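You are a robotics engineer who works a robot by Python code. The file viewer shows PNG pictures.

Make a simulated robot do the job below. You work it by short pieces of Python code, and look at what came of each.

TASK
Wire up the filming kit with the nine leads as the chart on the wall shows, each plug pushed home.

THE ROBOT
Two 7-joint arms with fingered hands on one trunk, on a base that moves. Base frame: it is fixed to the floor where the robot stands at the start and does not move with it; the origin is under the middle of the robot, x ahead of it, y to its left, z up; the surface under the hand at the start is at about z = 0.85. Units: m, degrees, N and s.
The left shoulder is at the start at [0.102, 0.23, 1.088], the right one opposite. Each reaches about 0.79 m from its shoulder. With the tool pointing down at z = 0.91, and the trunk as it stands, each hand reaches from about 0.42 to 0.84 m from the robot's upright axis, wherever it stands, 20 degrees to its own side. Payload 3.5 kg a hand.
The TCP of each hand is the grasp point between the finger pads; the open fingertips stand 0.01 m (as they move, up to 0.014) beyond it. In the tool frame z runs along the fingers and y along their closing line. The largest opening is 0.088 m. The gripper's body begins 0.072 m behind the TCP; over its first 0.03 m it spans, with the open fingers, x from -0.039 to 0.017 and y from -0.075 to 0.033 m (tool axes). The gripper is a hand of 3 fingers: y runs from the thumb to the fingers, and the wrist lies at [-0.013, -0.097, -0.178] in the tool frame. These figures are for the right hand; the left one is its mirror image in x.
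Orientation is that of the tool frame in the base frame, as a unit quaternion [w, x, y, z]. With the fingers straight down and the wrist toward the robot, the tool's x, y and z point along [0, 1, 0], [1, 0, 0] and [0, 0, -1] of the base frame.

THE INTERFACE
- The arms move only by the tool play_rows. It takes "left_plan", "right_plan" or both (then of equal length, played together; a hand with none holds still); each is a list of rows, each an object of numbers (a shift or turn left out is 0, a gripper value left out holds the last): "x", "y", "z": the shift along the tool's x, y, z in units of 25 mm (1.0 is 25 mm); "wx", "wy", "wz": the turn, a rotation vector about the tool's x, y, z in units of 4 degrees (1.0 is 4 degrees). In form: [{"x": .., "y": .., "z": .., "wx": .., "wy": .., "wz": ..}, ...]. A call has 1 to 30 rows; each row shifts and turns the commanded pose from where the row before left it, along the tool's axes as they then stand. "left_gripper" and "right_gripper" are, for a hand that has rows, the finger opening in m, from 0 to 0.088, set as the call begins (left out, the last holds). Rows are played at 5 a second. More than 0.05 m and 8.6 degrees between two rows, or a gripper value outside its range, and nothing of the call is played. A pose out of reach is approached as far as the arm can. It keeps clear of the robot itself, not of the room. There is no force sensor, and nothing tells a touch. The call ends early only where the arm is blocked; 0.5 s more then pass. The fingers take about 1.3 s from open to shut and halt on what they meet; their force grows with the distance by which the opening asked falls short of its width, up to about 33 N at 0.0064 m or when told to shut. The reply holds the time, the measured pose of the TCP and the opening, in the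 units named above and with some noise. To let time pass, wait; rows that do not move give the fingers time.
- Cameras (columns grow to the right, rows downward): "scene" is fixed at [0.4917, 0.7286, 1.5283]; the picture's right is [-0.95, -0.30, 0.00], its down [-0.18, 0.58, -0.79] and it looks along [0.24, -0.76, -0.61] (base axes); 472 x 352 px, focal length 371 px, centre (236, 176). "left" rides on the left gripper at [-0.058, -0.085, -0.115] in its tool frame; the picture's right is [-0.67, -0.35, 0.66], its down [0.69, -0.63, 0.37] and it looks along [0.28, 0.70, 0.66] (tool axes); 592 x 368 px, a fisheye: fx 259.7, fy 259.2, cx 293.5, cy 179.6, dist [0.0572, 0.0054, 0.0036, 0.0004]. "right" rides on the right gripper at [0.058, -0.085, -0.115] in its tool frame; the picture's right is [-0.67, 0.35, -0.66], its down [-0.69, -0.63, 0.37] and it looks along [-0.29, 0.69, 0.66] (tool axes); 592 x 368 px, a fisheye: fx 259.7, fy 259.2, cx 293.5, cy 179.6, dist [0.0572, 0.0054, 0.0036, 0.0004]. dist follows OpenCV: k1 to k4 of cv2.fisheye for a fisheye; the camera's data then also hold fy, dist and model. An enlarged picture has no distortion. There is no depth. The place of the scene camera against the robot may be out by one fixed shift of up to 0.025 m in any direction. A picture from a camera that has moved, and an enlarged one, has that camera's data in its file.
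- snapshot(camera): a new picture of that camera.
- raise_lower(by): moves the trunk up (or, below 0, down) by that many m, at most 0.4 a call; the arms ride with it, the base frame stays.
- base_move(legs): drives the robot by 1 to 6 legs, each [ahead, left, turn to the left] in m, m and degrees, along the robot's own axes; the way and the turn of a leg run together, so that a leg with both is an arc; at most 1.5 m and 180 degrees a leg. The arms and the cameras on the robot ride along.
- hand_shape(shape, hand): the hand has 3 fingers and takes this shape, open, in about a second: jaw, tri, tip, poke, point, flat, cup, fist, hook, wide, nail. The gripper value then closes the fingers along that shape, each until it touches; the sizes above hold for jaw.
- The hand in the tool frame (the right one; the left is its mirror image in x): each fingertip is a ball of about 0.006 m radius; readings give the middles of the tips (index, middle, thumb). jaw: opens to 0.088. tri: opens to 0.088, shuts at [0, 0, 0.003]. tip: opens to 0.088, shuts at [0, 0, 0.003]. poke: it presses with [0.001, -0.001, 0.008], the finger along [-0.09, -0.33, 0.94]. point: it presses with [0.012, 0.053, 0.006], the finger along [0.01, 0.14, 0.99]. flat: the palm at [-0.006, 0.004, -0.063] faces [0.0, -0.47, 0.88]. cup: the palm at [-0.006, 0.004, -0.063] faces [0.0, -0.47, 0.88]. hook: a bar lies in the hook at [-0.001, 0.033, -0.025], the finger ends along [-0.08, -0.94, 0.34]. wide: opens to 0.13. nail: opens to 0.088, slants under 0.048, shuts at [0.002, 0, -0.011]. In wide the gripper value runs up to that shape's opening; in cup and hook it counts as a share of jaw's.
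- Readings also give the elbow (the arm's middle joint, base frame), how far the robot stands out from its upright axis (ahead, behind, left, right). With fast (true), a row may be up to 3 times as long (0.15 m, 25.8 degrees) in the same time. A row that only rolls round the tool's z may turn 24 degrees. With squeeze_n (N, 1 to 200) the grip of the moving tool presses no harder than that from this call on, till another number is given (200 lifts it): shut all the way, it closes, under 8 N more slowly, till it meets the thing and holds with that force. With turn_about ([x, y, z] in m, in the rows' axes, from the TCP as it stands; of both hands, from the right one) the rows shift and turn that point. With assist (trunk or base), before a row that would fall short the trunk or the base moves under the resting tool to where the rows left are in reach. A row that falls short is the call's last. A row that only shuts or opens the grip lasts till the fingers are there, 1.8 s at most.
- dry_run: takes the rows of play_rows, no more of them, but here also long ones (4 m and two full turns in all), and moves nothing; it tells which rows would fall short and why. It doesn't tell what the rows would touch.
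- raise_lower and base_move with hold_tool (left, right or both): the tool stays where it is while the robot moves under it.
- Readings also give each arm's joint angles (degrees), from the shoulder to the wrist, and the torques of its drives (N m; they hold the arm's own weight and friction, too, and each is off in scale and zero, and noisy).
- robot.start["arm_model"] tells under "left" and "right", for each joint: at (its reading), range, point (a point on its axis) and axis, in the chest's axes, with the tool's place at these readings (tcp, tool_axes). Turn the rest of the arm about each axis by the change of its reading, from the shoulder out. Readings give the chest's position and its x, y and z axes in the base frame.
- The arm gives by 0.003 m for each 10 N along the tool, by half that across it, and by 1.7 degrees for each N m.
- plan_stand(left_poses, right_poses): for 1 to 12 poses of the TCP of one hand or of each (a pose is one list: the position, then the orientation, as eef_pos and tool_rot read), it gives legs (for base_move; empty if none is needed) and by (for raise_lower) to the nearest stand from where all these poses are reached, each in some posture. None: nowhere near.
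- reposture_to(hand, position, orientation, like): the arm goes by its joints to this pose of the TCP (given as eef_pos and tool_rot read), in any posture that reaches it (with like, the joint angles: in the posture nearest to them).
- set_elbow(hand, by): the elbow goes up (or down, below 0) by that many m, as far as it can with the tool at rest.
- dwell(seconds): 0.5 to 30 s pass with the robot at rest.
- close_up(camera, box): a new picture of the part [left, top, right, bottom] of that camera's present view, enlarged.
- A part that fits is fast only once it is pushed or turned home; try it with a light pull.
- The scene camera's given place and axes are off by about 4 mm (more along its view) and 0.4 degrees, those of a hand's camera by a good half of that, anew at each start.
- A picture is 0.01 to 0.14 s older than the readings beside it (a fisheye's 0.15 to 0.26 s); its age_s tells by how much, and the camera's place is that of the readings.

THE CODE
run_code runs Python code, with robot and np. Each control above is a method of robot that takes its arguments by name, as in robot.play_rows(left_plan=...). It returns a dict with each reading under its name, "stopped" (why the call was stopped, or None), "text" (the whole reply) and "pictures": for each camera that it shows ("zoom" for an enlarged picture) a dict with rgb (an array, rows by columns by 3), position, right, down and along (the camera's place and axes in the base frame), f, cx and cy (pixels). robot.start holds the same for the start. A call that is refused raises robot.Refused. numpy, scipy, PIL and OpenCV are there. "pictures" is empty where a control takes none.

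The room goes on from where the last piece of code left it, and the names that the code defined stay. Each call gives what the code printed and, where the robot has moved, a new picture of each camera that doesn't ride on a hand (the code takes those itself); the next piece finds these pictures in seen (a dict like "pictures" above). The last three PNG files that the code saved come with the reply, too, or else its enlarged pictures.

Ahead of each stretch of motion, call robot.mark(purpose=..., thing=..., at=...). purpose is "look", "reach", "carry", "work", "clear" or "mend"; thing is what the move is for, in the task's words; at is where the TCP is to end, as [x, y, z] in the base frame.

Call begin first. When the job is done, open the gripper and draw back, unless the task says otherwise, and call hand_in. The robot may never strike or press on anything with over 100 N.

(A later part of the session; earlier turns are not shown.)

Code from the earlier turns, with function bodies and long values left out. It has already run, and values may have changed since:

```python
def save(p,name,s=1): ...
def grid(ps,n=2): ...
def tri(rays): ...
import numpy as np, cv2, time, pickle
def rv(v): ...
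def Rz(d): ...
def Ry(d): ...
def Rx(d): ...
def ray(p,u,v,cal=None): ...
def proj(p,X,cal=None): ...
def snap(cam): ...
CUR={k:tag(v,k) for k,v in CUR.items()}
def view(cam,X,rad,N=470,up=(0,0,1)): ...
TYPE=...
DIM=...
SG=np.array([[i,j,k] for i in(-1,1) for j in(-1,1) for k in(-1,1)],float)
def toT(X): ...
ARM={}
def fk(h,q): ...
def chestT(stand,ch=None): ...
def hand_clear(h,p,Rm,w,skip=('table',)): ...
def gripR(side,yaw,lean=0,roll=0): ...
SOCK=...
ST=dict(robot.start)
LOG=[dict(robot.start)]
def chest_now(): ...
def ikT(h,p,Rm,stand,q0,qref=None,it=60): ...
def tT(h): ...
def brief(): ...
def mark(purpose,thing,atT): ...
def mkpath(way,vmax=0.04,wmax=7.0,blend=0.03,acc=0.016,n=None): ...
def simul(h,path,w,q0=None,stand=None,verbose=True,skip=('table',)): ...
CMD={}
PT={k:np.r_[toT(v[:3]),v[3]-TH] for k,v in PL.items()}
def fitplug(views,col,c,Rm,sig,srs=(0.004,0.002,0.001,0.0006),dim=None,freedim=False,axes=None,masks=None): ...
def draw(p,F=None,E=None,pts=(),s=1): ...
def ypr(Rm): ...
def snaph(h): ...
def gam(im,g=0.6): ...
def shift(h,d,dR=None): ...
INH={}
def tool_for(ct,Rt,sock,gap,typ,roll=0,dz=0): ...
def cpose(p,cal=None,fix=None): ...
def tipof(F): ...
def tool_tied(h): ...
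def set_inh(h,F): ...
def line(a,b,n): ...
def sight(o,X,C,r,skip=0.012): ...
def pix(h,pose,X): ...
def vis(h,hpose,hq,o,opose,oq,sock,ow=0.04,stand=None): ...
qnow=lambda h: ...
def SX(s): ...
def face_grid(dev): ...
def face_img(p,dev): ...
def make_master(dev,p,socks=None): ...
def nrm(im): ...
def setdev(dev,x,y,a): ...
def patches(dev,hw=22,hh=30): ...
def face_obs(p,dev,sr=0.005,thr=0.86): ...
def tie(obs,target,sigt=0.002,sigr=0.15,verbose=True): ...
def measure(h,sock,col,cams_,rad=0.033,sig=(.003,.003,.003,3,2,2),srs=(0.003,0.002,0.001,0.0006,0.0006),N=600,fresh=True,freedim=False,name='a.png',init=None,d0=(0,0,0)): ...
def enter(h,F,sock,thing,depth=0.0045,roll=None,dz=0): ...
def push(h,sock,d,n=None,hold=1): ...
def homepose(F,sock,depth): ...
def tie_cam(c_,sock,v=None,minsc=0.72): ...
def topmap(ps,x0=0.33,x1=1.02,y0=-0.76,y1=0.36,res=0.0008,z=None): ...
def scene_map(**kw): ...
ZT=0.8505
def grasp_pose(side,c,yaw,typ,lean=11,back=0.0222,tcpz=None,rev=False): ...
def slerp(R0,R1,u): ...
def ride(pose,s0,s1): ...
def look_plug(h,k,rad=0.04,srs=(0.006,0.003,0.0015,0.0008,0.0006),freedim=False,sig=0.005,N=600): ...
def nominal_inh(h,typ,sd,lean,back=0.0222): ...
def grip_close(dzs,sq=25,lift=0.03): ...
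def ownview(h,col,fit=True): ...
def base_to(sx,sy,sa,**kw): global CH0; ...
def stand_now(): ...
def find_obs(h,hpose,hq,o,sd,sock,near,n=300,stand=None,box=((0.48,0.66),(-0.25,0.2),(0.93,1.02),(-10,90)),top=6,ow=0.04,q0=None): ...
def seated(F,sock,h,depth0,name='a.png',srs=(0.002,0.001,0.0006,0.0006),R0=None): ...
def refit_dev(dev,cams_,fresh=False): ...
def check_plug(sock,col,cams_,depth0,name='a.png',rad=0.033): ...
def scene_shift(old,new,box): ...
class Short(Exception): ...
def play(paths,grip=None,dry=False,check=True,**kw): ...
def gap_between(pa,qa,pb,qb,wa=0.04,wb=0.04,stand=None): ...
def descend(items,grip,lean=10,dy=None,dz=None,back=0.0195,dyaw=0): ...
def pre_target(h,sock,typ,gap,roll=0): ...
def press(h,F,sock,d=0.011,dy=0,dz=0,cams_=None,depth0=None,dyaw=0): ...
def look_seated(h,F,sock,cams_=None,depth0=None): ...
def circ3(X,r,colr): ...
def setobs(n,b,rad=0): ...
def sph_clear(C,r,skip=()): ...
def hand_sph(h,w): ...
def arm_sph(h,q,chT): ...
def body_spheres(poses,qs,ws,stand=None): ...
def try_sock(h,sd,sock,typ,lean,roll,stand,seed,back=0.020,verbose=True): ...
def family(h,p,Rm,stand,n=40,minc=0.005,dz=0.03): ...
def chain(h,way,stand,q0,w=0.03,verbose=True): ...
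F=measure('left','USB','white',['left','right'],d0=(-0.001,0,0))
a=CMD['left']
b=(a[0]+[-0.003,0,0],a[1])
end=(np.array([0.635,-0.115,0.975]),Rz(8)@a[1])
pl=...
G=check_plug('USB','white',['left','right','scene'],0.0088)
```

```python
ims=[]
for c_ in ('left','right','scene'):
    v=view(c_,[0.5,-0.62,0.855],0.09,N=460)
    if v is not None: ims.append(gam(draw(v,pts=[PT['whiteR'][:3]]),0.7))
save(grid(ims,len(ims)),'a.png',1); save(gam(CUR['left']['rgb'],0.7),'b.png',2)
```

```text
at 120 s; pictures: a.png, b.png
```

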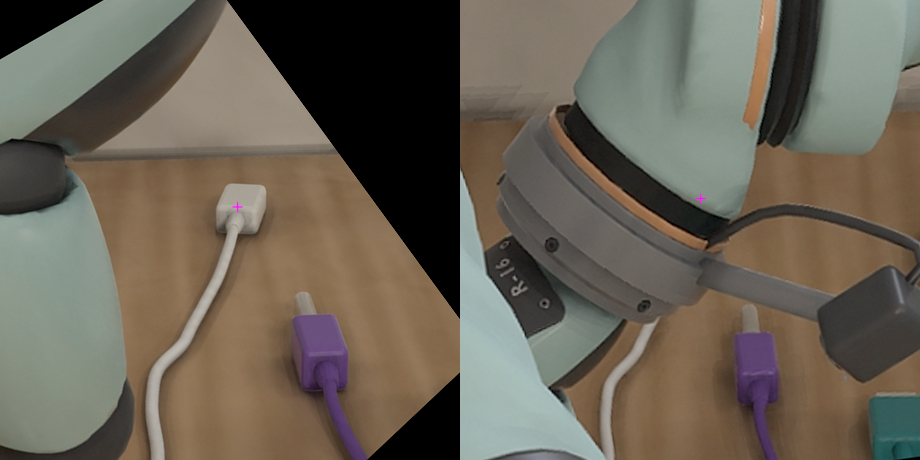

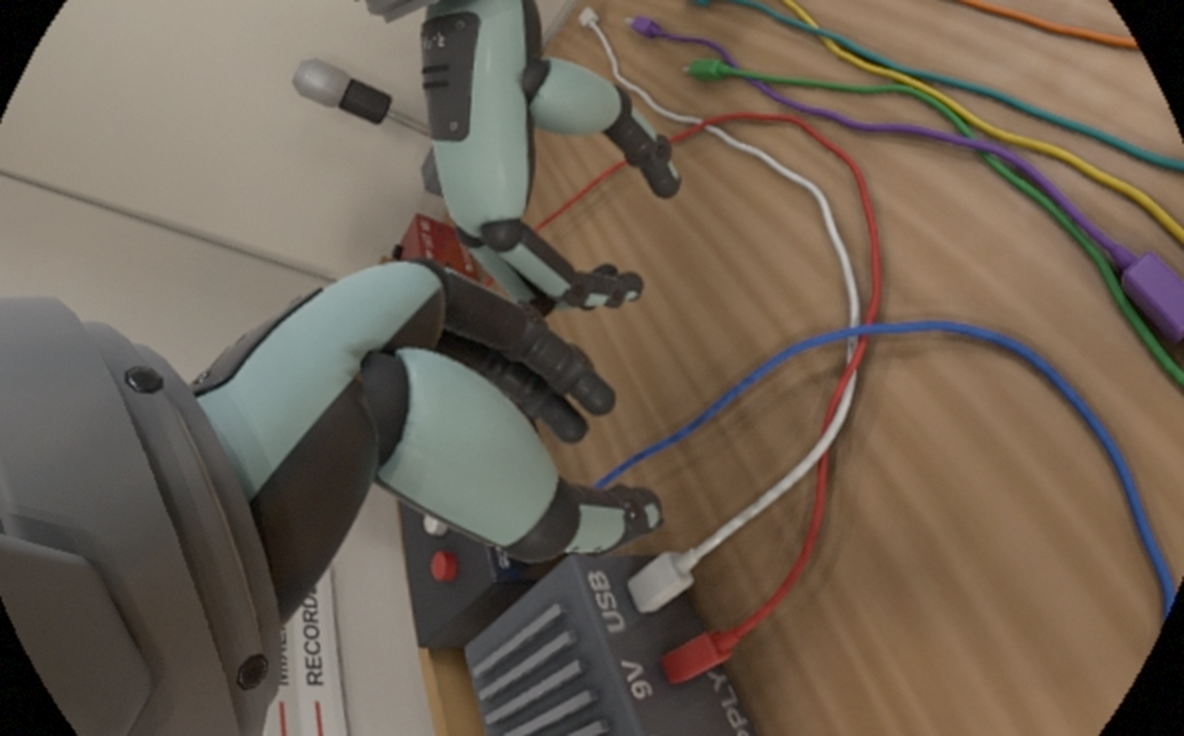

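```python
g=grasp_pose('R',PT['whiteR'],PT['whiteR'][3],'usb',7,0.0212); hv=(g[0]+[0,0,0.058],g[1]); a=CMD['right']
mark('reach','white lead, right plug',g[0])
pr=mkpath([a,(np.array([0.555,-0.36,0.955]),slerp(a[1],g[1],0.4)),(hv[0]+[0.005,0.05,0.012],hv[1]),hv],vmax=0.045)
qr=simul('right',pr,0.034)
if play({'right':pr},dry=True):
    r=play({'right':pr},{'right':0.036}); F,img=look_plug('right','whiteR'); save(img,'a.png',1.1); brief()
```

```text
right 13 rows; hand (0.0733, 'wallR', 41, 12) arm (0.0572, 'wallR', 6, 12) ikerr 0.0002 margin (36, 4, 6) q [110. 103. -69.  96. 112. -80.  40.] elbow [ 0.122 -0.633  1.032]
DRY ok
whiteR [ 0.494  -0.6439  0.8553] [-103.49    0.     -0.  ] [(143, 143, 0.06)] [29.9 16.7 11.6]
t 123.8 stand [ -0.01  -0.09 -12.27] chest [0.0982, -0.0968, 0.9467]
  left [ 0.6354 -0.1154  0.9748] w 0.0269 q [123.2, 64.2, -64.8, 83.4, 137.9, -87.0, -2.0] elbow [0.463 0.207 1.046]
  right [ 0.4941 -0.6433  0.917 ] w 0.0351 q [106.6, 104.1, -65.6, 97.1, 112.6, -81.0, 40.5] elbow [ 0.115 -0.633  1.031]
at 124 s; pictures: scene, a.png
```

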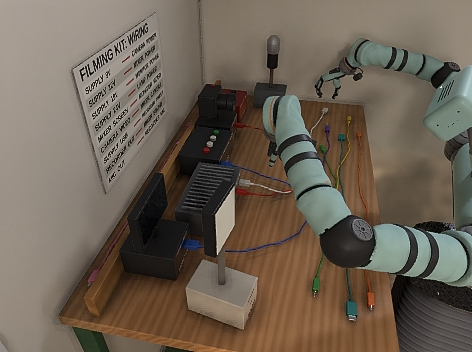

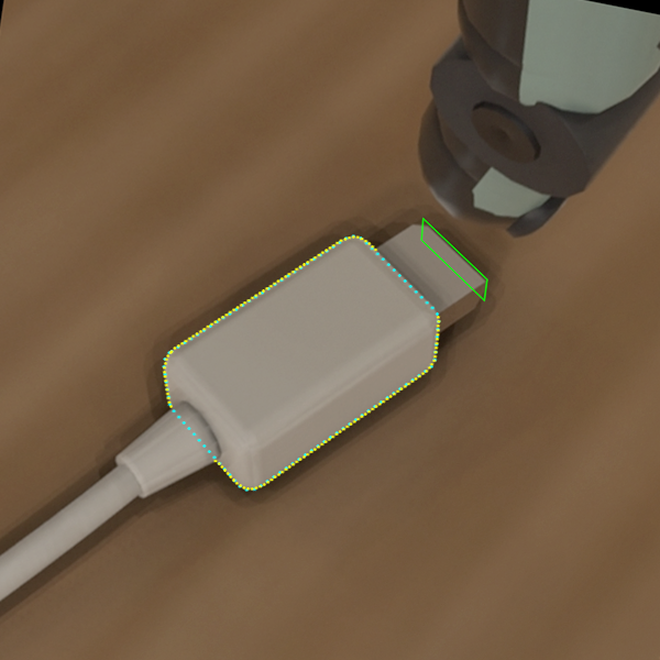

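```python
snap('scene'); snaph('left'); ims=[]
for h,c_ in (('right','scene'),('right','left'),('left','scene')):
    q=qnow(h); C,r,P=arm_sph(h,q,chest_now() if False else chestT(stand_now())); v=view(c_,P[5]+[0,0,-0.03],0.15,N=700)
    if v is None: continue
    im=gam(v['rgb'],0.7).copy(); p,Rm=tT(h); s=hand_sph(h,0.03); W=p+s[:,:3]@Rm.T
    t,Rc=cpose(v)
    for X,rr in list(zip(C[10:],r[10:]))+list(zip(W[-6:],s[-6:,3])):
        uv=proj(v,X); cv2.circle(im,tuple(int(u) for u in uv),int(rr*v['f']/((X-t)@Rc[:,2])),(255,0,255),1)
    _,_,PP,AA=fk(h,q); ch=chestT(stand_now()); ax=ch[1]@AA[5]; a_,b_=proj(v,P[5]-0.06*ax),proj(v,P[5]+0.06*ax); cv2.line(im,tuple(int(u) for u in a_),tuple(int(u) for u in b_),(255,255,0),1)
    ims.append(im)
save(grid(ims[:2],2),'a.png',1); 
if len(ims)>2: save(ims[2],'b.png',1)
print(ARM['right'].keys()); print(np.array(fk('right',qnow('right'))[2]).round(3))
```

```text
dict_keys(['at', 'rng', 'P', 'A', 'tcp', 'Rt'])
[[ 0.037 -0.172  0.001]
 [ 0.056 -0.232  0.025]
 [ 0.06  -0.317  0.053]
 [ 0.093 -0.51   0.137]
 [ 0.164 -0.504  0.2  ]
 [ 0.308 -0.435  0.311]
 [ 0.357 -0.438  0.286]]
at 124 s; pictures: a.png
```

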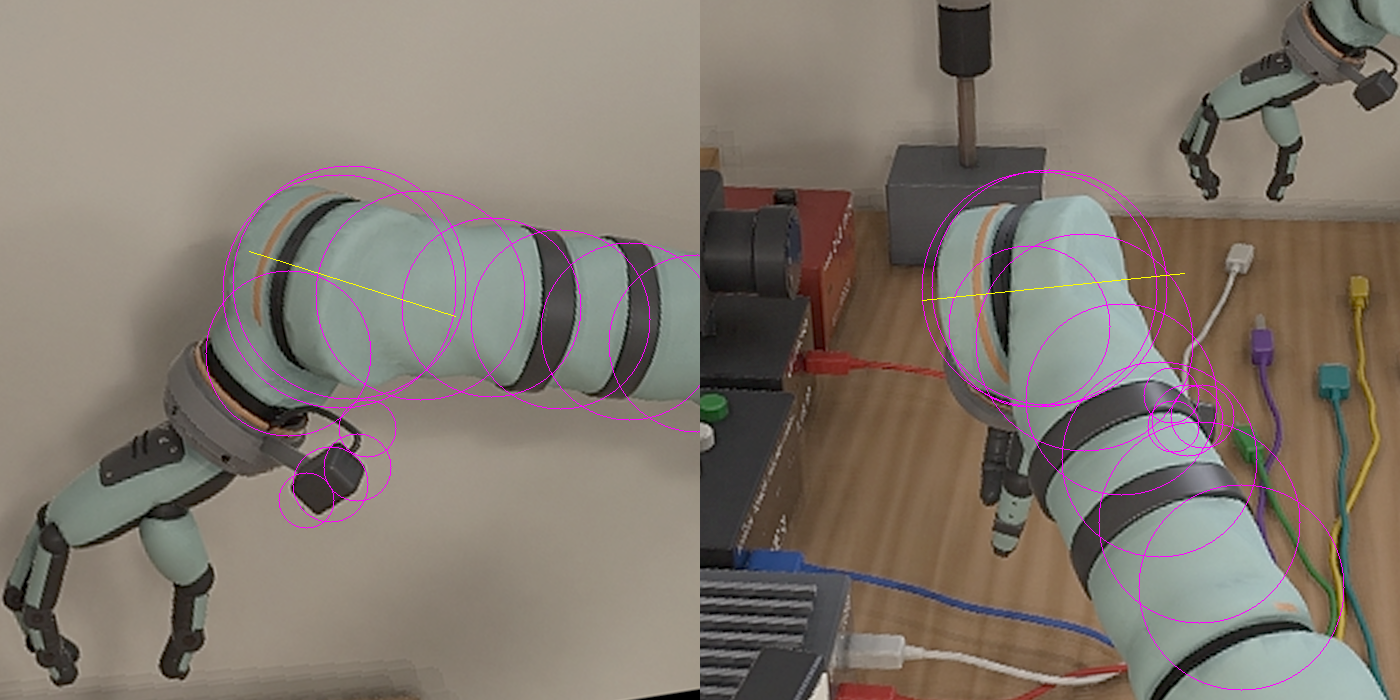

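```python
def check_straddle(h,k,sd,lean,back):
    typ=TYPE[k[:-1]]; INH[h]=nominal_inh(h,typ,sd,lean,back)
    F1,img=look_plug(h,k,srs=(0.003,0.0015,0.0008,0.0006)); tp,tR=tool_tied(h)
    print('nominal',(INH[h][0]*1000).round(1),'in tool',(tR.T@(F1['c']-tp)*1000).round(1),ypr(tR.T@F1['R']),tp)
    tips=np.array(ST[h+'_fingertips'])@tR.T+tp; print('tips in plug frame',((tips-F1['c'])@F1['R']*1000).round(1).tolist())
    return F1,img
descend({'right':(F,'R')},{'right':0.036},lean=7,back=0.0212,dz={'right':-0.0005})
F1,img=check_straddle('right','whiteR','R',7,0.0212); save(img,'a.png',1.1)
```

```text
right d [-0.0011  0.0054 -0.0571]
DRY ok
{'right': ([0.494, -0.6374, 0.8613], [-2.5, -0.3, 0.1])}
whiteR [ 0.4922 -0.6458  0.8553] [-103.77    0.     -0.  ] [(123, 117, 0.1)] [29.9 16.7 11.6]
nominal [-6.  -3.   5.3] in tool [-7.6 -0.8  7. ] [-179.63   -6.97 -179.93] [ 0.495  -0.6379  0.8613]
tips in plug frame [[-12.1, 22.6, 1.7], [1.2, 25.2, 3.7], [-8.2, -23.3, 3.8]]
at 125 s; pictures: scene, a.png
```

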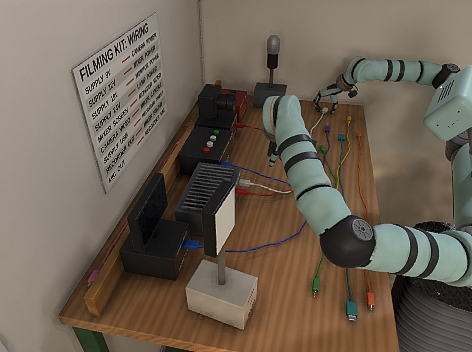

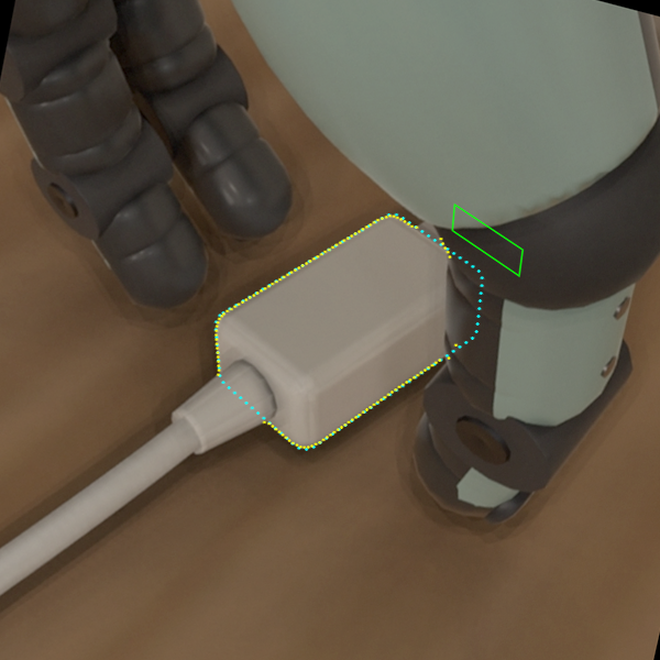

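```python
def close_at(items,sq=33):
    """items: h -> (F, forward, left, up) shift in the plug's frame while the fingers shut"""
    paths={}
    for h,(F_,d) in items.items():
        t=shift(h,Rz(ypr(F_['R'])[0])@np.array(d,float)); paths[h]=[t]*5
    r=play(paths,{h:0.0 for h in items},squeeze_n=sq); print({h:(ST[h+'_width'],tT(h)[0].round(4).tolist()) for h in items})
close_at({'right':(F1,[0.002,0.0005,-0.0012])})
F2,img=ownview('right','white'); save(img,'a.png',1.1); print(ST['right_fingertips'])
```

```text
{'right': (0.0122, [0.4937, -0.6388, 0.8614])}
right [(92, 86, 0.04)] in tool [-6.8 -3.6  6.2] [-179.48   -7.88 -179.43] 0.0122
[[0.0061, 0.0108, 0.0031], [-0.009, 0.0109, 0.0033], [-0.0007, -0.013, 0.0021]]
at 127 s; pictures: scene, a.png
```

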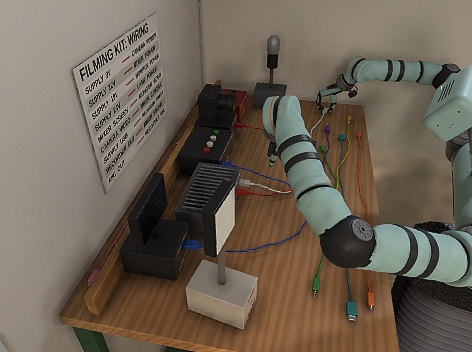

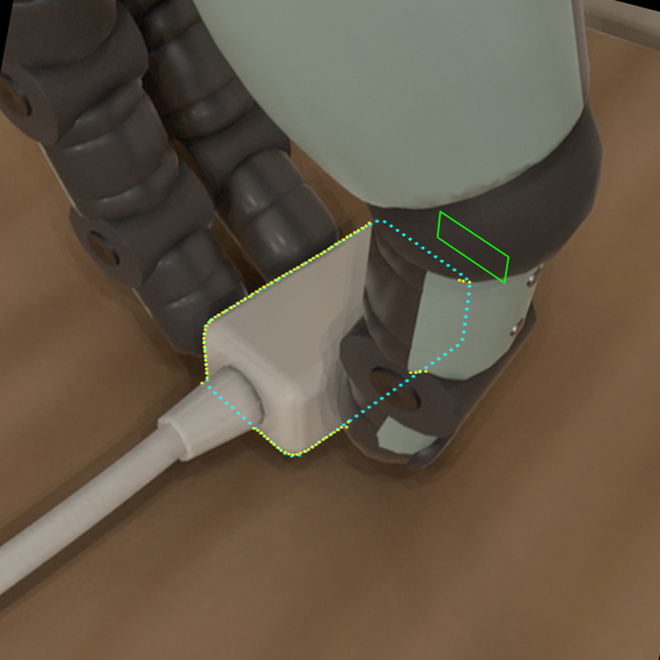

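```python
INH['right']=(np.array([-0.0065,-0.003,0.0056]),INH['right'][1])
def simq(h,path,w,q0,stand,skip=('table',)):
    c=chestT(stand); lo,hi=ARM[h]['rng'].T; q=q0; wh=(9,);wa=(9,);we=0;mm=999
    for i,(p,Rm) in enumerate(path):
        q,e=ikT(h,p,Rm,stand,q,it=20); C,r,P=arm_sph(h,q,c); we=max(we,e)
        wa=min(wa,sph_clear(C,r)+(i,)); wh=min(wh,hand_clear(h,p,Rm,w,skip)+(i,)); mm=min(mm,np.degrees(np.minimum(q-lo,hi-q)).min())
    return q,wh,wa,we,mm,P[3]
def ride_clear(h,pose,q,s0,s1,w=0.02,n=8):
    wh=(9,);wa=(9,)
    for u in np.linspace(0,1,n):
        s=np.array(s0)*(1-u)+np.array(s1)*u; p=ride(pose,s0,s); C,r,P=arm_sph(h,q,chestT(s)); wa=min(wa,sph_clear(C,r)); wh=min(wh,hand_clear(h,*p,w,()))
    return wh,wa
sA=stand_now(); a=CMD['right']; pre=tool_for(*INH['right'],'recPOWER',0.007,'usb'); hm=tool_for(*INH['right'],'recPOWER',-0.014,'usb')
res_=[]
for sB in [(0.06,y,hd) for y in (-0.2,-0.23,-0.26) for hd in (-10,0,10)]:
  for P1,y1 in (((0.53,-0.52),-60),((0.60,-0.44),-40),((0.55,-0.48),-30)):
    p1=(np.array([*P1,0.93]),gripR('R',y1,7)); q,wh1,wa1,e1,m1,_=simq('right',mkpath([a,(a[0]+[0,0.01,0.05],a[1]),p1]),0.012,qnow('right'),sA)
    whr,war=ride_clear('right',p1,q,sA,sB); p2=ride(p1,sA,sB)
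    q2,wh2,wa2,e2,m2,el=simq('right',mkpath([p2,(pre[0]+[-0.012,0.03,0.025],pre[1]),pre,hm]),0.012,q,sB,('table','rec'))
    print(sB,P1,y1,p2[0].round(2),'ride',whr[:2],war[:2],'ins',wh2[:2],wa2[:3],round(e2,3),round(m2),np.degrees(q2).round(0),el.round(2))
```

```text
(0.06, -0.2, -10) (0.53, -0.52) -60 [ 0.62 -0.61  0.93] ride (0.0292, 'micB') (-0.0398, 'wallR') ins (0.0049, 'micH') (-0.0385, 'wallR', 6) 0.036 0 [ 122.   34.  -70.    5.  164. -124.  -53.] [ 0.47 -0.51  1.01]
(0.06, -0.2, -10) (0.6, -0.44) -40 [ 0.68 -0.53  0.93] ride (0.0486, 'micH') (0.007, 'wallR') ins (0.0094, 'micH') (0.006, 'micH', 15) 0.035 0 [ 123.   33.  -63.    2.  159. -126.  -52.] [ 0.47 -0.5   1.01]
(0.06, -0.2, -10) (0.55, -0.48) -30 [ 0.63 -0.57  0.93] ride (0.0424, 'wallR') (-0.0207, 'wallR') ins (0.0026, 'micH') (-0.0165, 'wallR', 6) 0.038 0 [ 123.   33.  -71.    3.  164. -125.  -53.] [ 0.47 -0.51  1.01]
(0.06, -0.2, 0) (0.53, -0.52) -60 [ 0.68 -0.51  0.93] ride (0.0689, 'table') (0.0041, 'wallR') ins (0.0092, 'micH') (0.0055, 'wallR', 6) 0.0 6 [ 118.   50.  -59.   11.  157. -128.  -49.] [ 0.5  -0.52  1.01]
(0.06, -0.2, 0) (0.6, -0.44) -40 [ 0.73 -0.41  0.93] ride (0.03, 'camL') (0.0668, 'wallR') ins (0.0097, 'micH') (0.0065, 'micH', 14) 0.0 8 [ 118.   49.  -56.   11.  155. -128.  -49.] [ 0.5  -0.52  1.01]
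(0.06, -0.2, 0) (0.55, -0.48) -30 [ 0.69 -0.46  0.93] ride (0.0627, 'micH') (0.032, 'wallR') ins (0.0094, 'micH') (0.0062, 'micH', 14) 0.0 6 [ 118.   50.  -60.   12.  158. -127.  -49.] [ 0.5  -0.52  1.01]
(0.06, -0.2, 10) (0.53, -0.52) -60 [ 0.72 -0.39  0.93] ride (0.0351, 'camL2') (0.0536, 'wallR') ins (0.0094, 'micH') (0.0033, 'micH', 14) 0.0 2 [ 105.   77.  -59.   43.  162. -118.  -43.] [ 0.49 -0.58  1.  ]
(0.06, -0.2, 10) (0.6, -0.44) -40 [ 0.76 -0.29  0.93] ride (0.008, 'mixer') (0.0568, 'table') ins (0.0092, 'mixer') (0.0034, 'micH', 14) 0.0 3 [ 103.   77.  -54.   43.  160. -120.  -42.] [ 0.49 -0.58  0.99]
(0.06, -0.2, 10) (0.55, -0.48) -30 [ 0.73 -0.35  0.93] ride (0.0427, 'mixer') (0.059, 'table') ins (0.0092, 'micH') (0.0032, 'micH', 14) 0.0 2 [ 105.   77.  -58.   43.  162. -119.  -43.] [ 0.49 -0.58  1.  ]
(0.06, -0.23, -10) (0.53, -0.52) -60 [ 0.62 -0.64  0.93] ride (0.0091, 'wallR') (-0.0698, 'wallR') ins (-0.0015, 'micH') (-0.0684, 'wallR', 6) 0.028 6 [ 120.   38.  -65.   19.  158. -117.  -48.] [ 0.46 -0.56  1.01]
(0.06, -0.23, -10) (0.6, -0.44) -40 [ 0.68 -0.56  0.93] ride (0.0322, 'micH') (-0.023, 'wallR') ins (0.0039, 'micH') (-0.0198, 'wallR', 6) 0.028 9 [ 120.   37.  -62.   19.  155. -118.  -47.] [ 0.46 -0.56  1.  ]
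(0.06, -0.23, -10) (0.55, -0.48) -30 [ 0.63 -0.6   0.93] ride (0.0124, 'wallR') (-0.0507, 'wallR') ins (-0.0071, 'micH') (-0.0464, 'wallR', 6) 0.028 2 [ 121.   38.  -69.   19.  162. -116.  -49.] [ 0.46 -0.56  1.01]
(0.06, -0.23, 0) (0.53, -0.52) -60 [ 0.68 -0.54  0.93] ride (0.0625, 'micH') (-0.0259, 'wallR') ins (0.0092, 'micH') (-0.0243, 'wallR', 6) 0.0 9 [ 114.   55.  -58.   31.  155. -118.  -43.] [ 0.49 -0.58  1.  ]
(0.06, -0.23, 0) (0.6, -0.44) -40 [ 0.73 -0.44  0.93] ride (0.0323, 'camL2') (0.0368, 'wallR') ins (0.0097, 'micH') (0.0026, 'micH', 14) 0.0 10 [ 113.   55.  -55.   30.  153. -119.  -42.] [ 0.49 -0.58  1.  ]
(0.06, -0.23, 0) (0.55, -0.48) -30 [ 0.69 -0.49  0.93] ride (0.0366, 'micH') (0.002, 'wallR') ins (0.0095, 'micH') (0.0024, 'micH', 14) 0.0 8 [ 114.   55.  -59.   31.  156. -118.  -43.] [ 0.49 -0.58  1.  ]
(0.06, -0.23, 10) (0.53, -0.52) -60 [ 0.72 -0.42  0.93] ride (0.0348, 'camL') (0.0327, 'wallR') ins (0.0094, 'micH') (0.0001, 'micH', 14) 0.0 4 [ 104.   78.  -58.   50.  160. -113.  -41.] [ 0.49 -0.61  0.99]
(0.06, -0.23, 10) (0.6, -0.44) -40 [ 0.76 -0.32  0.93] ride (0.0071, 'mixer') (0.0568, 'table') ins (0.0095, 'micH') (0.0002, 'micH', 14) 0.0 6 [ 102.   77.  -54.   50.  158. -115.  -39.] [ 0.49 -0.61  0.99]
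(0.06, -0.23, 10) (0.55, -0.48) -30 [ 0.73 -0.38  0.93] ride (0.0489, 'camL') (0.059, 'table') ins (0.0098, 'micH') (0.0002, 'micH', 14) 0.0 4 [ 104.   78.  -58.   50.  160. -113.  -41.] [ 0.49 -0.61  0.99]
(0.06, -0.26, -10) (0.53, -0.52) -60 [ 0.62 -0.67  0.93] ride (-0.0209, 'wallR') (-0.0998, 'wallR') ins (-0.018, 'wallR') (-0.0983, 'wallR', 6) 0.023 4 [ 121.   38.  -70.   26.  160. -110.  -47.] [ 0.46 -0.59  1.01]
(0.06, -0.26, -10) (0.6, -0.44) -40 [ 0.68 -0.59  0.93] ride (0.0181, 'micH') (-0.053, 'wallR') ins (-0.0086, 'micH') (-0.0495, 'wallR', 6) 0.023 7 [ 120.   38.  -67.   25.  157. -111.  -46.] [ 0.46 -0.59  1.  ]
(0.06, -0.26, -10) (0.55, -0.48) -30 [ 0.63 -0.63  0.93] ride (-0.0176, 'wallR') (-0.0807, 'wallR') ins (-0.0166, 'micH') (-0.0763, 'wallR', 6) 0.022 5 [ 121.   35.  -68.   20.  159. -114.  -47.] [ 0.47 -0.58  1.01]
(0.06, -0.26, 0) (0.53, -0.52) -60 [ 0.68 -0.57  0.93] ride (0.0442, 'micH') (-0.0559, 'wallR') ins (0.0059, 'micH') (-0.0541, 'wallR', 6) 0.0 11 [ 113.   55.  -58.   37.  153. -114.  -40.] [ 0.49 -0.61  0.99]
(0.06, -0.26, 0) (0.6, -0.44) -40 [ 0.73 -0.47  0.93] ride (0.0458, 'camL2') (0.0068, 'wallR') ins (0.0097, 'micH') (-0.0004, 'micH', 14) 0.0 13 [ 112.   55.  -55.   37.  151. -115.  -39.] [ 0.49 -0.61  0.99]
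(0.06, -0.26, 0) (0.55, -0.48) -30 [ 0.69 -0.52  0.93] ride (0.0131, 'micH') (-0.028, 'wallR') ins (0.0066, 'micH') (-0.0228, 'wallR', 6) 0.0 10 [ 113.   55.  -59.   37.  154. -113.  -41.] [ 0.49 -0.61  1.  ]
(0.06, -0.26, 10) (0.53, -0.52) -60 [ 0.72 -0.45  0.93] ride (0.041, 'camL2') (0.0029, 'wallR') ins (0.0094, 'micH') (-0.0027, 'micH', 13) 0.0 7 [ 104.   77.  -58.   55.  157. -109.  -38.] [ 0.49 -0.64  0.99]
(0.06, -0.26, 10) (0.6, -0.44) -40 [ 0.76 -0.35  0.93] ride (0.0198, 'camB') (0.0568, 'table') ins (0.0093, 'micH') (-0.0026, 'micH', 13) 0.0 8 [ 102.   76.  -54.   55.  156. -110.  -37.] [ 0.49 -0.64  0.99]
(0.06, -0.26, 10) (0.55, -0.48) -30 [ 0.73 -0.41  0.93] ride (0.0433, 'camL') (0.0386, 'wallR') ins (0.0097, 'micH') (-0.0027, 'micH', 13) 0.0 7 [ 104.   77.  -58.   55.  157. -109.  -38.] [ 0.49 -0.64  0.99]
at 127 s; pictures: none, as the robot has not moved
```

```python
sB=(0.061,-0.215,3); a=CMD['right']; p1=(np.array([0.555,-0.50,0.935]),gripR('R',-52,7))
pr=mkpath([a,(a[0]+[0.002,0.012,0.055],a[1]),p1],vmax=0.035,acc=0.01); q=simul('right',pr,0.012)
cl=ride_clear('right',p1,q,sA,sB),ride_clear('left',CMD['left'],qnow('left'),sA,sB); print(cl)
assert min(c[0] for cc in cl for c in cc)>0.018
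mark('carry','white lead, right plug',pre[0])
r=play({'right':pr})
cl=ride_clear('right',tT('right'),qnow('right'),stand_now(),sB); print(cl); assert min(c[0] for c in cl)>0.018
base_to(*sB); brief()
F2,img=ownview('right','white'); save(img,'a.png',1)
snaph('left'); refit_dev('rec',['right','scene','left'],fresh=True); print(SOCK['recPOWER'])
```

```text
right 12 rows; hand (0.0797, 'wallR', 15, 0) arm (0.0531, 'wallR', 6, 0) ikerr 0.0001 margin (32, 5, 10) q [108.  85. -59.  89. 132. -85.   4.] elbow [ 0.21  -0.617  1.017]
(((0.0527, 'camL2', 15), (0.0244, 'wallR', 6)), ((0.0455, 'supply', 12), (0.0872, 'table', 2)))
((0.0536, 'camL2', 15), (0.021, 'wallR', 6))
stand [ 0.06  -0.216  3.13 ] stopped None
t 132.2 stand [ 0.06  -0.216  3.13 ] chest [0.1786, -0.1883, 0.9515]
  left [ 0.6883 -0.0715  0.9754] w 0.0269 q [122.4, 64.1, -64.9, 83.6, 137.5, -86.4, -2.4] elbow [0.436 0.196 1.049]
  right [ 0.7129 -0.4647  0.9351] w 0.0002 q [109.5, 87.0, -61.7, 90.2, 132.8, -82.4, 3.2] elbow [ 0.401 -0.671  1.027]
right [(15, 9, 0.08)] in tool [-7.7 -3.9  6.1] [-179.82   -7.07  179.79] 0.0002
  tie right ['recPOWER'] 45 patches [ 4.3  1.2 -3.7] [-0.04  0.07  0.06] rms 0.62
  tie right [] 44 patches [ 3.4  1.8 -3.3] [-0.05 -0.03 -0.05] rms 0.44
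  tie scene [] 17 patches [-0.2 -2.6 -0.7] [-0.01  0.   -0.  ] rms 0.29
  tie scene [] 11 patches [-0.4 -0.8 -0. ] [-0.01  0.    0.  ] rms 0.26
  tie left [] 61 patches [ 2.8  0.1 -2. ] [0.05 0.   0.2 ] rms 0.39
  tie left [] 59 patches [ 3.  -0.8 -2.2] [0.03 0.01 0.21] rms 0.28
rec shift mm [-0.8  1.2] turn -0.09 +- 0.1 rms 0.58
(np.float64(0.7953678209673697), np.float64(-0.5133760404392848), np.float64(-1.691935242101653))
at 132 s; pictures: scene, a.png
```

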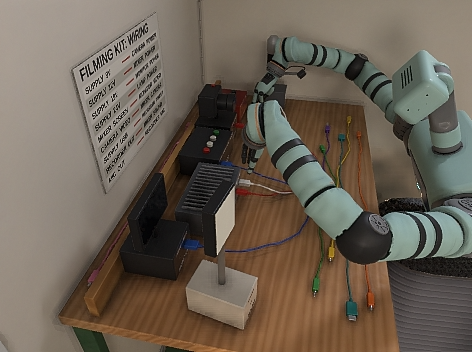

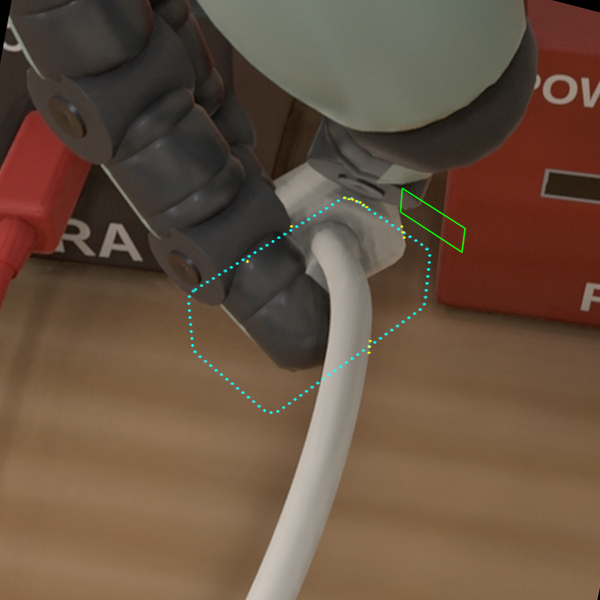

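```python
tp,tR=tT('right'); ims=[]
for c_ in ('right','left','scene'):
    v=view(c_,tp+[0,0,-0.01],0.055,N=470)
    ims.append(gam(v['rgb'],0.7))
save(grid(ims,3),'a.png',1); print(ST['right_fingertips']); save(gam(CUR['right']['rgb'],0.7),'b.png',2)
for l in LOG[-4:]: print(l['clock'],l['right_width'])
```

```text
[[0.003, -0.0139, -0.0065], [-0.0058, 0.0143, 0.0072], [-0.021, 0.0041, -0.0071]]
125.3 0.0351
126.7 0.0122
130.2 0.0073
132.2 0.0002
at 132 s; pictures: a.png, b.png
```

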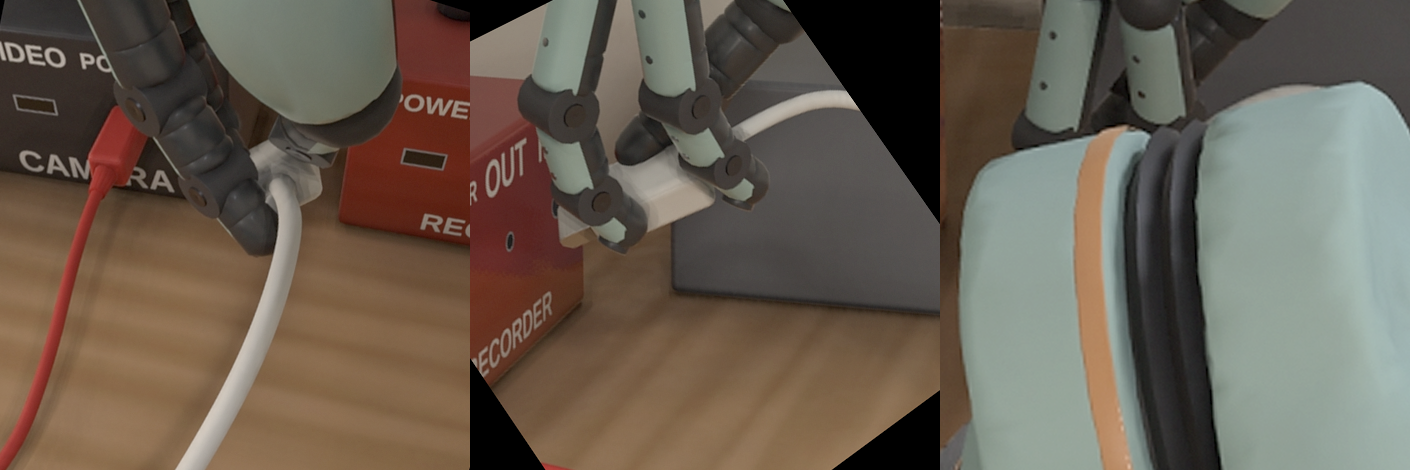

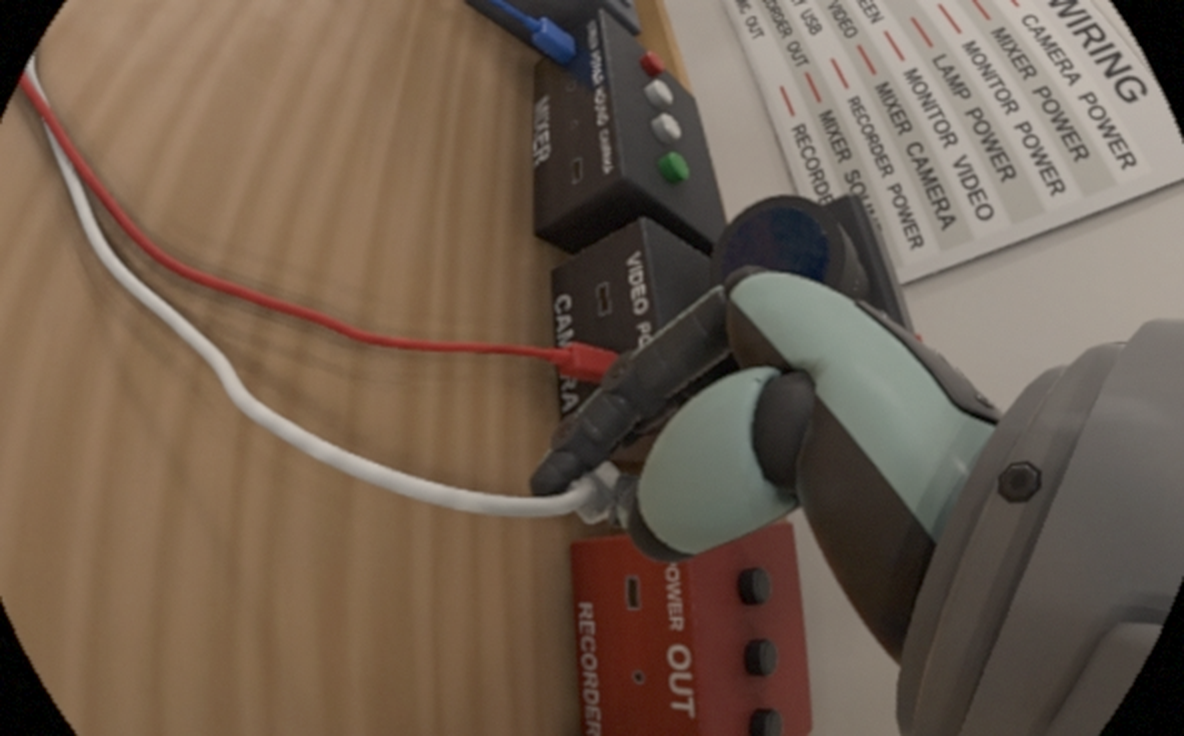

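```python
vr=view('right',tp+[0,0,-0.01],0.055,N=470); vl=view('left',tp+[0,0,-0.01],0.055,N=470)
rear=tri([ray(vr,279,187),ray(vl,712-470,152)]); print('rear',rear)
best=[]
rr=rear[0] if isinstance(rear,tuple) else rear
for yaw in (0,20,40):
  for pit in (15,30):
    for rol in (-40,-15,15,40):
        R_=Rz(yaw)@Ry(pit)@Rx(rol); Fx=fitplug([vr,vl],'white',rr+R_[:,0]*0.015,R_,[.004,.004,.004,15,12,12],srs=(0.004,0.002,0.001))
        best.append((sum(i[1] for i in Fx['info']),Fx))
best.sort(key=lambda t:-t[0])
for s_,Fx in best[:4]: print(s_,Fx['c'],ypr(Fx['R']),Fx['info'],tipof(Fx))
Fx=best[0][1]; save(grid([gam(draw(v,Fx),0.7) for v in (vr,vl)],2),'a.png',1.4); print(tp)
```

```text
rear (array([ 0.7134, -0.4745,  0.9422]), [0.39, 0.39])
49 [ 0.7254 -0.4723  0.9348] [  9.46  25.9  -36.23] [(29, 22, 0.12), (33, 27, 0.08)] [ 0.7466 -0.4687  0.9243]
47 [ 0.7253 -0.4722  0.9348] [ 10.15  25.87 -36.15] [(25, 21, 0.13), (34, 26, 0.1)] [ 0.7466 -0.4684  0.9243]
46 [ 0.7247 -0.4727  0.9338] [ 14.81  24.47 -11.18] [(20, 13, 0.18), (48, 33, 0.08)] [ 0.7458 -0.4671  0.9239]
46 [ 0.7247 -0.4728  0.9337] [13.96 25.42 -9.85] [(20, 11, 0.19), (47, 35, 0.13)] [ 0.7457 -0.4676  0.9234]
[ 0.7129 -0.4647  0.9351]
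at 132 s; pictures: a.png
```

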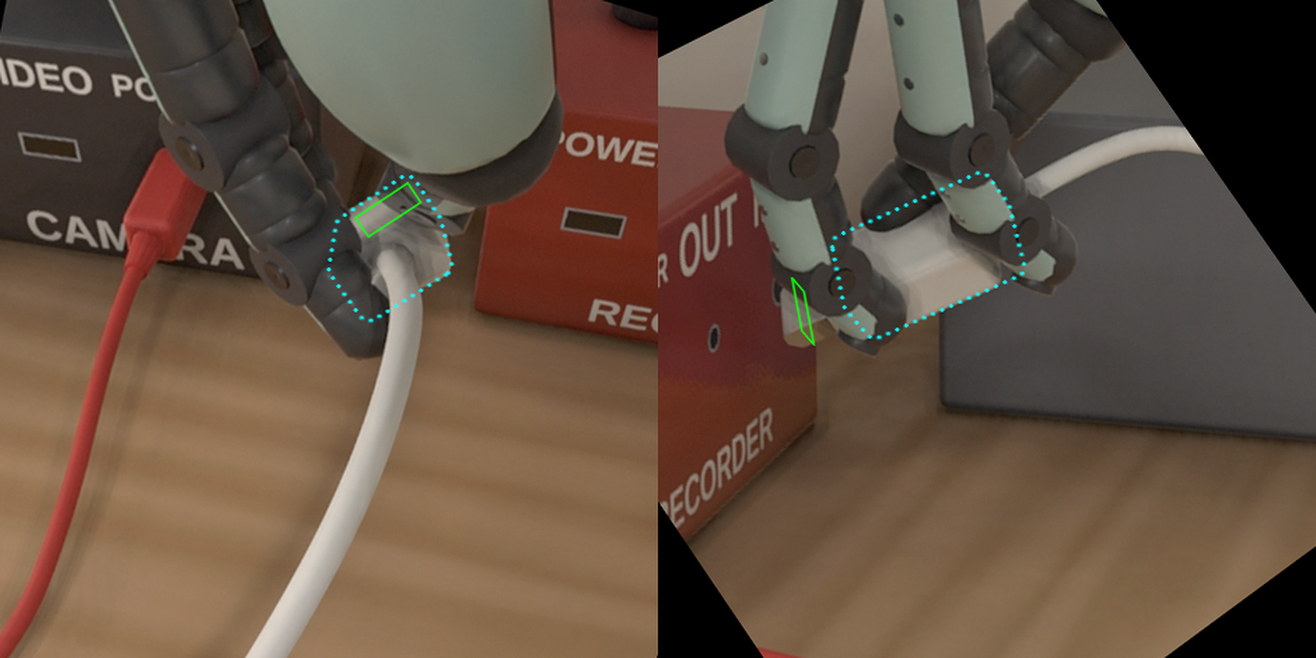

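```python
a=CMD['right']; tp,tR=tT('right'); inh=(tR.T@(Fx['c']-tp),tR.T@Fx['R'])
Rn=Rz(-6)@rv(Rz(10)@np.radians([0,-12,0]))@a[1]
c=Rn@inh[0]; Rp=Rn@inh[1]; pts=np.vstack([c+(SG*DIM['usb']/2)@Rp.T,c+(np.array([[0.024,y,z] for y in(-.006,.006) for z in(-.0023,.0023)]))@Rp.T])
tips=np.array(ST['right_fingertips'])@Rn.T; low=min(pts[:,2].min(),tips[:,2].min()-0.006); print(ypr(Rp),pts[:,2].min(),tips[:,2]-0.006)
dn=(np.array([0.708,-0.472,ZT+0.0005-low]),Rn); print(dn[0])
pr=mkpath([a,(dn[0]+[0,0,0.025],Rn),dn],vmax=0.02,acc=0.008); simul('right',pr,0.012)
mark('mend','white lead, right plug',dn[0])
r=play({'right':pr})
r=play({'right':[dn]*2+[(dn[0]+[0,0,0.001],dn[1])]*3},{'right':0.04})
snaph('right'); save(gam(view('right',dn[0],0.06,N=600)['rgb'],0.7),'a.png',1); brief()
```

```text
[  3.49  13.9  -36.11] -0.010979286189588915 [-0.0027 -0.0091  0.0068]
[ 0.708 -0.472  0.862]
right 6 rows; hand (0.0584, 'camL2', 15, 0) arm (-0.0099, 'wallR', 6, 5) ikerr 0.0002 margin (33, 5, 0) q [ 96.  96. -62. 108. 108. -51.   5.] elbow [ 0.362 -0.7    1.006]
STOPPED: stopped in row 5 (right hand): the arm was blocked; the commanded pose is now the measured one
NOTE ['stopped in row 5 (right hand): the arm was blocked; the commanded pose is now the measured one']
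Traceback (most recent call last):
  File "code130", line 9, in <module>
    r=play({'right':pr})
  File "code85", line 16, in play
    if r.get('stopped') or any('short' in l or 'blocked' in l for l in odd): sync(); raise Short(str(r.get('stopped'))+str(odd))
                                                                                     ^^^^^^^^^^^^^^^^^^^^^^^^^^^^^^^^^^^^^^^^^^^
Short: stopped in row 5 (right hand): the arm was blocked; the commanded pose is now the measured one['stopped in row 5 (right hand): the arm was blocked; the commanded pose is now the measured one']
at 133 s; pictures: scene
```

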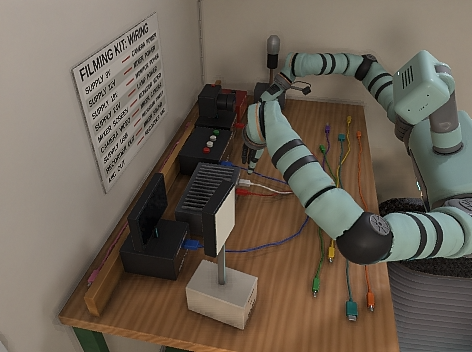

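```python
brief(); print(ST['right_joint torques'],LOG[-2]['right_joint torques']); print(ST['right_fingertips'])
q=qnow('right'); print(sph_clear(*arm_sph('right',q,chestT(stand_now()))[:2]))
_play0=play
def play(paths,grip=None,dry=False,check=True,mina=0.008,minh=-0.0045,ming=0.012,**kw):
    if not dry:
        st=stand_now(); N=max(len(p) for p in paths.values()); tr={}
        for h in ('left','right'):
            q=qnow(h); w=max(ST[h+'_width'],(grip or {}).get(h,0)); c=chestT(st); tr[h]=[]
            a0=sph_clear(*arm_sph(h,q,c)[:2])[0]
            for i in range(N):
                if h in paths:
                    p,Rm=paths[h][min(i,len(paths[h])-1)]; q,e=ikT(h,p,Rm,st,q,it=15); ca=sph_clear(*arm_sph(h,q,c)[:2]); ch=hand_clear(h,p,Rm,w)
                    if ca[0]<min(mina if ca[1]!='micH' else -0.002,a0-0.002) or ch[0]<minh: raise Short('GUARD %s row %d arm %s hand %s'%(h,i,ca,ch))
                else: p,Rm=CMD[h]
                tr[h].append(((p,Rm),q,w))
        gs=[gap_between(*tr['left'][i][:2],*tr['right'][i][:2],tr['left'][i][2],tr['right'][i][2],st) for i in range(N)]
        if min(gs)<min(ming,gs[0]-0.002): raise Short('GUARD hands %s'%gs)
    return _play0(paths,grip,dry,check,**kw)
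snaph('right'); snap('scene'); tp,tR=tT('right')
save(grid([gam(view('right',tp,0.06,N=600)['rgb'],0.7),view('scene',toT(ST['right_elbow']),0.15,N=600)['rgb']],2),'a.png',1)
```

```text
t 133.4 stand [ 0.06  -0.215  3.03 ] chest [0.1783, -0.1879, 0.9515]
  left [ 0.6884 -0.071   0.975 ] w 0.0269 q [122.3, 64.0, -64.9, 83.5, 137.5, -86.4, -2.5] elbow [0.438 0.196 1.047]
  right [ 0.7068 -0.4696  0.8995] w 0.0002 q [101.0, 94.1, -60.6, 103.1, 118.1, -63.3, 4.3] elbow [ 0.369 -0.695  1.014]
[9.28, 3.98, 6.17, -1.4, 0.13, 0.3, 0.0] [9.87, 3.46, 5.76, -0.99, 0.06, 0.43, 0.01]
[[0.003, -0.0162, -0.0074], [-0.0067, 0.0138, 0.0066], [-0.0218, 0.0072, -0.0069]]
(-0.0024, 'wallR', 6)
at 133 s; pictures: a.png
```

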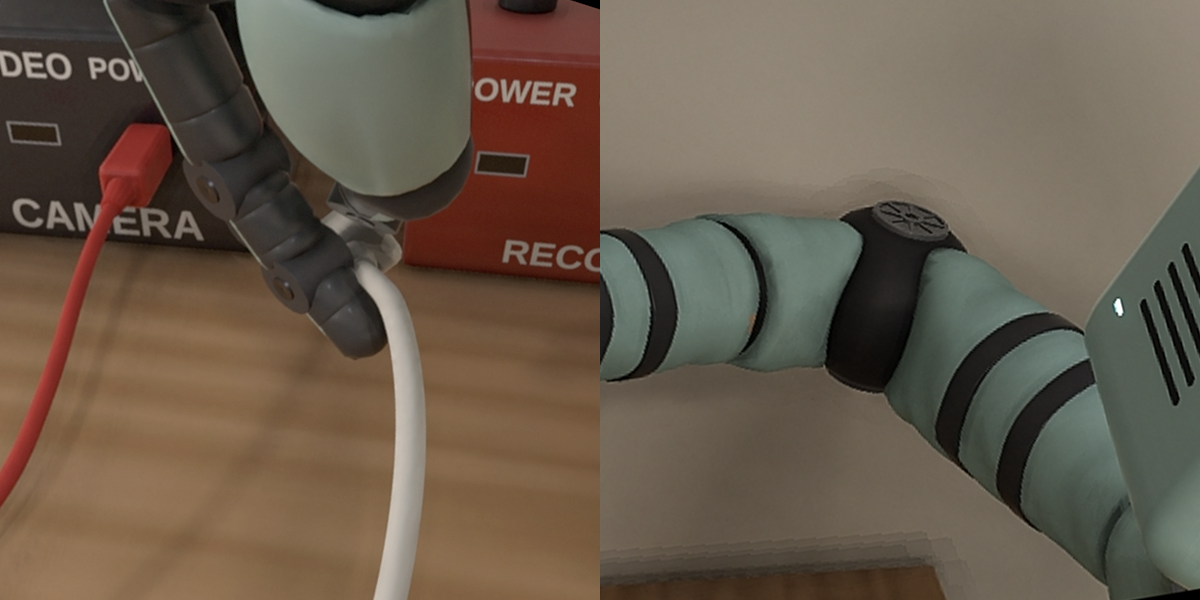

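```python
a=CMD['right']; st=stand_now()
for xy,yaw,lean in (((0.715,-0.47),-30,10),((0.715,-0.47),-20,10),((0.71,-0.465),-15,12),((0.72,-0.46),-25,7),((0.70,-0.47),-10,15)):
    Rn=gripR('R',yaw,lean); c=Rn@inh[0]; Rp=Rn@inh[1]
    pts=np.vstack([c+(SG*DIM['usb']/2)@Rp.T,c+(np.array([[0.024,y,z] for y in(-.006,.006) for z in(-.0023,.0023)]))@Rp.T]); low=min(pts[:,2].min(),(np.array(ST['right_fingertips'])@Rn.T)[:,2].min()-0.006)
    dn=(np.array([*xy,ZT+0.0005-low]),Rn); o=simq('right',mkpath([a,(dn[0]+[0,0,0.025],Rn),dn],vmax=0.02,acc=0.008),0.04,qnow('right'),st)
    print(xy,yaw,lean,'plug',(dn[0]+c).round(3),ypr(Rp),o[1:3],np.degrees(o[0]).round(0),o[5].round(3))
for yaw in (-45,-30,-15,0):
    g=grasp_pose('R',[0.725,-0.475],yaw,'usb',7,0.0195); o=simq('right',mkpath([dn,(g[0]+[0,0,0.04],g[1]),g]),0.04,o[0],st); print(yaw,o[1:3],np.degrees(o[0]).round(0),o[5].round(3))
```

```text
(0.715, -0.47) -30 10 plug [ 0.728 -0.476  0.866] [ 15.34  23.87 -38.91] ((0.0476, 'camB', 15, 4), (0.0002, 'wallR', 6, 0)) [100.  88. -61.  93. 129. -72. -11.] [ 0.4   -0.678  0.997]
(0.715, -0.47) -20 10 plug [ 0.729 -0.474  0.866] [ 25.34  23.87 -38.91] ((0.0528, 'camB', 15, 4), (-0.0006, 'wallR', 6, 0)) [ 99.  86. -60.  88. 138. -77. -23.] [ 0.408 -0.674  0.992]
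(0.71, -0.465) -15 12 plug [ 0.724 -0.467  0.866] [ 29.73  22.46 -40.45] ((0.0565, 'camB', 15, 0), (-0.0007, 'wallR', 6, 0)) [ 98.  86. -59.  90. 139. -77. -28.] [ 0.407 -0.675  0.991]
(0.72, -0.46) -25 7 plug [ 0.734 -0.465  0.866] [ 21.34  25.96 -36.54] ((0.0436, 'camB', 15, 4), (0.0002, 'wallR', 6, 0)) [101.  84. -61.  87. 136. -77. -16.] [ 0.417 -0.667  0.993]
(0.7, -0.47) -10 15 plug [ 0.714 -0.471  0.865] [ 33.91  20.31 -42.7 ] ((0.0559, 'micH', 41, 7), (-0.0012, 'wallR', 6, 0)) [ 96.  89. -57.  92. 141. -76. -35.] [ 0.395 -0.683  0.992]
-45 ((0.0358, 'camB', 15, 7), (0.0069, 'wallR', 6, 0)) [103.  88. -65.  95. 120. -69.   8.] [ 0.4   -0.677  1.003]
-30 ((0.041, 'camB', 15, 4), (0.0078, 'wallR', 6, 0)) [101.  86. -63.  89. 133. -73. -13.] [ 0.408 -0.673  0.997]
-15 ((0.038, 'micH', 41, 3), (0.0095, 'wallR', 6, 0)) [100.  83. -61.  81. 145. -84. -29.] [ 0.421 -0.664  0.989]
0 ((0.0285, 'micH', 41, 3), (0.0104, 'wallR', 6, 0)) [101.  78. -60.  72. 155. -97. -40.] [ 0.44  -0.649  0.983]
at 133 s; pictures: none, as the robot has not moved
```

```python
Rn=gripR('R',-25,8); c=Rn@inh[0]; Rp=Rn@inh[1]
pts=np.vstack([c+(SG*DIM['usb']/2)@Rp.T,c+(np.array([[0.024,y,z] for y in(-.006,.006) for z in(-.0023,.0023)]))@Rp.T]); low=min(pts[:,2].min(),(np.array(ST['right_fingertips'])@Rn.T)[:,2].min()-0.006)
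dn=(np.array([0.718,-0.463,ZT+0.0005-low]),Rn); print(dn[0])
mark('mend','white lead, right plug',dn[0])
pr=mkpath([a,(dn[0]+[0,0,0.024],Rn),dn],vmax=0.02,acc=0.008,blend=0.015)
r=play({'right':pr})
r=play({'right':[dn]*5},{'right':0.042})
snaph('right'); snaph('left'); save(grid([gam(view(c_,dn[0],0.06,N=600)['rgb'],0.7) for c_ in ('right','left')],2),'a.png',1); brief()
```

```text
[ 0.718  -0.463   0.8663]
t 137.2 stand [ 0.06  -0.216  3.13 ] chest [0.1788, -0.1884, 0.9514]
  left [ 0.6886 -0.0715  0.9749] w 0.0269 q [122.3, 64.1, -64.9, 83.5, 137.5, -86.4, -2.4] elbow [0.44  0.195 1.053]
  right [ 0.7181 -0.4641  0.8665] w 0.0405 q [98.8, 85.0, -59.6, 89.3, 134.7, -76.1, -16.3] elbow [ 0.407 -0.675  0.997]
at 137 s; pictures: scene, a.png
```

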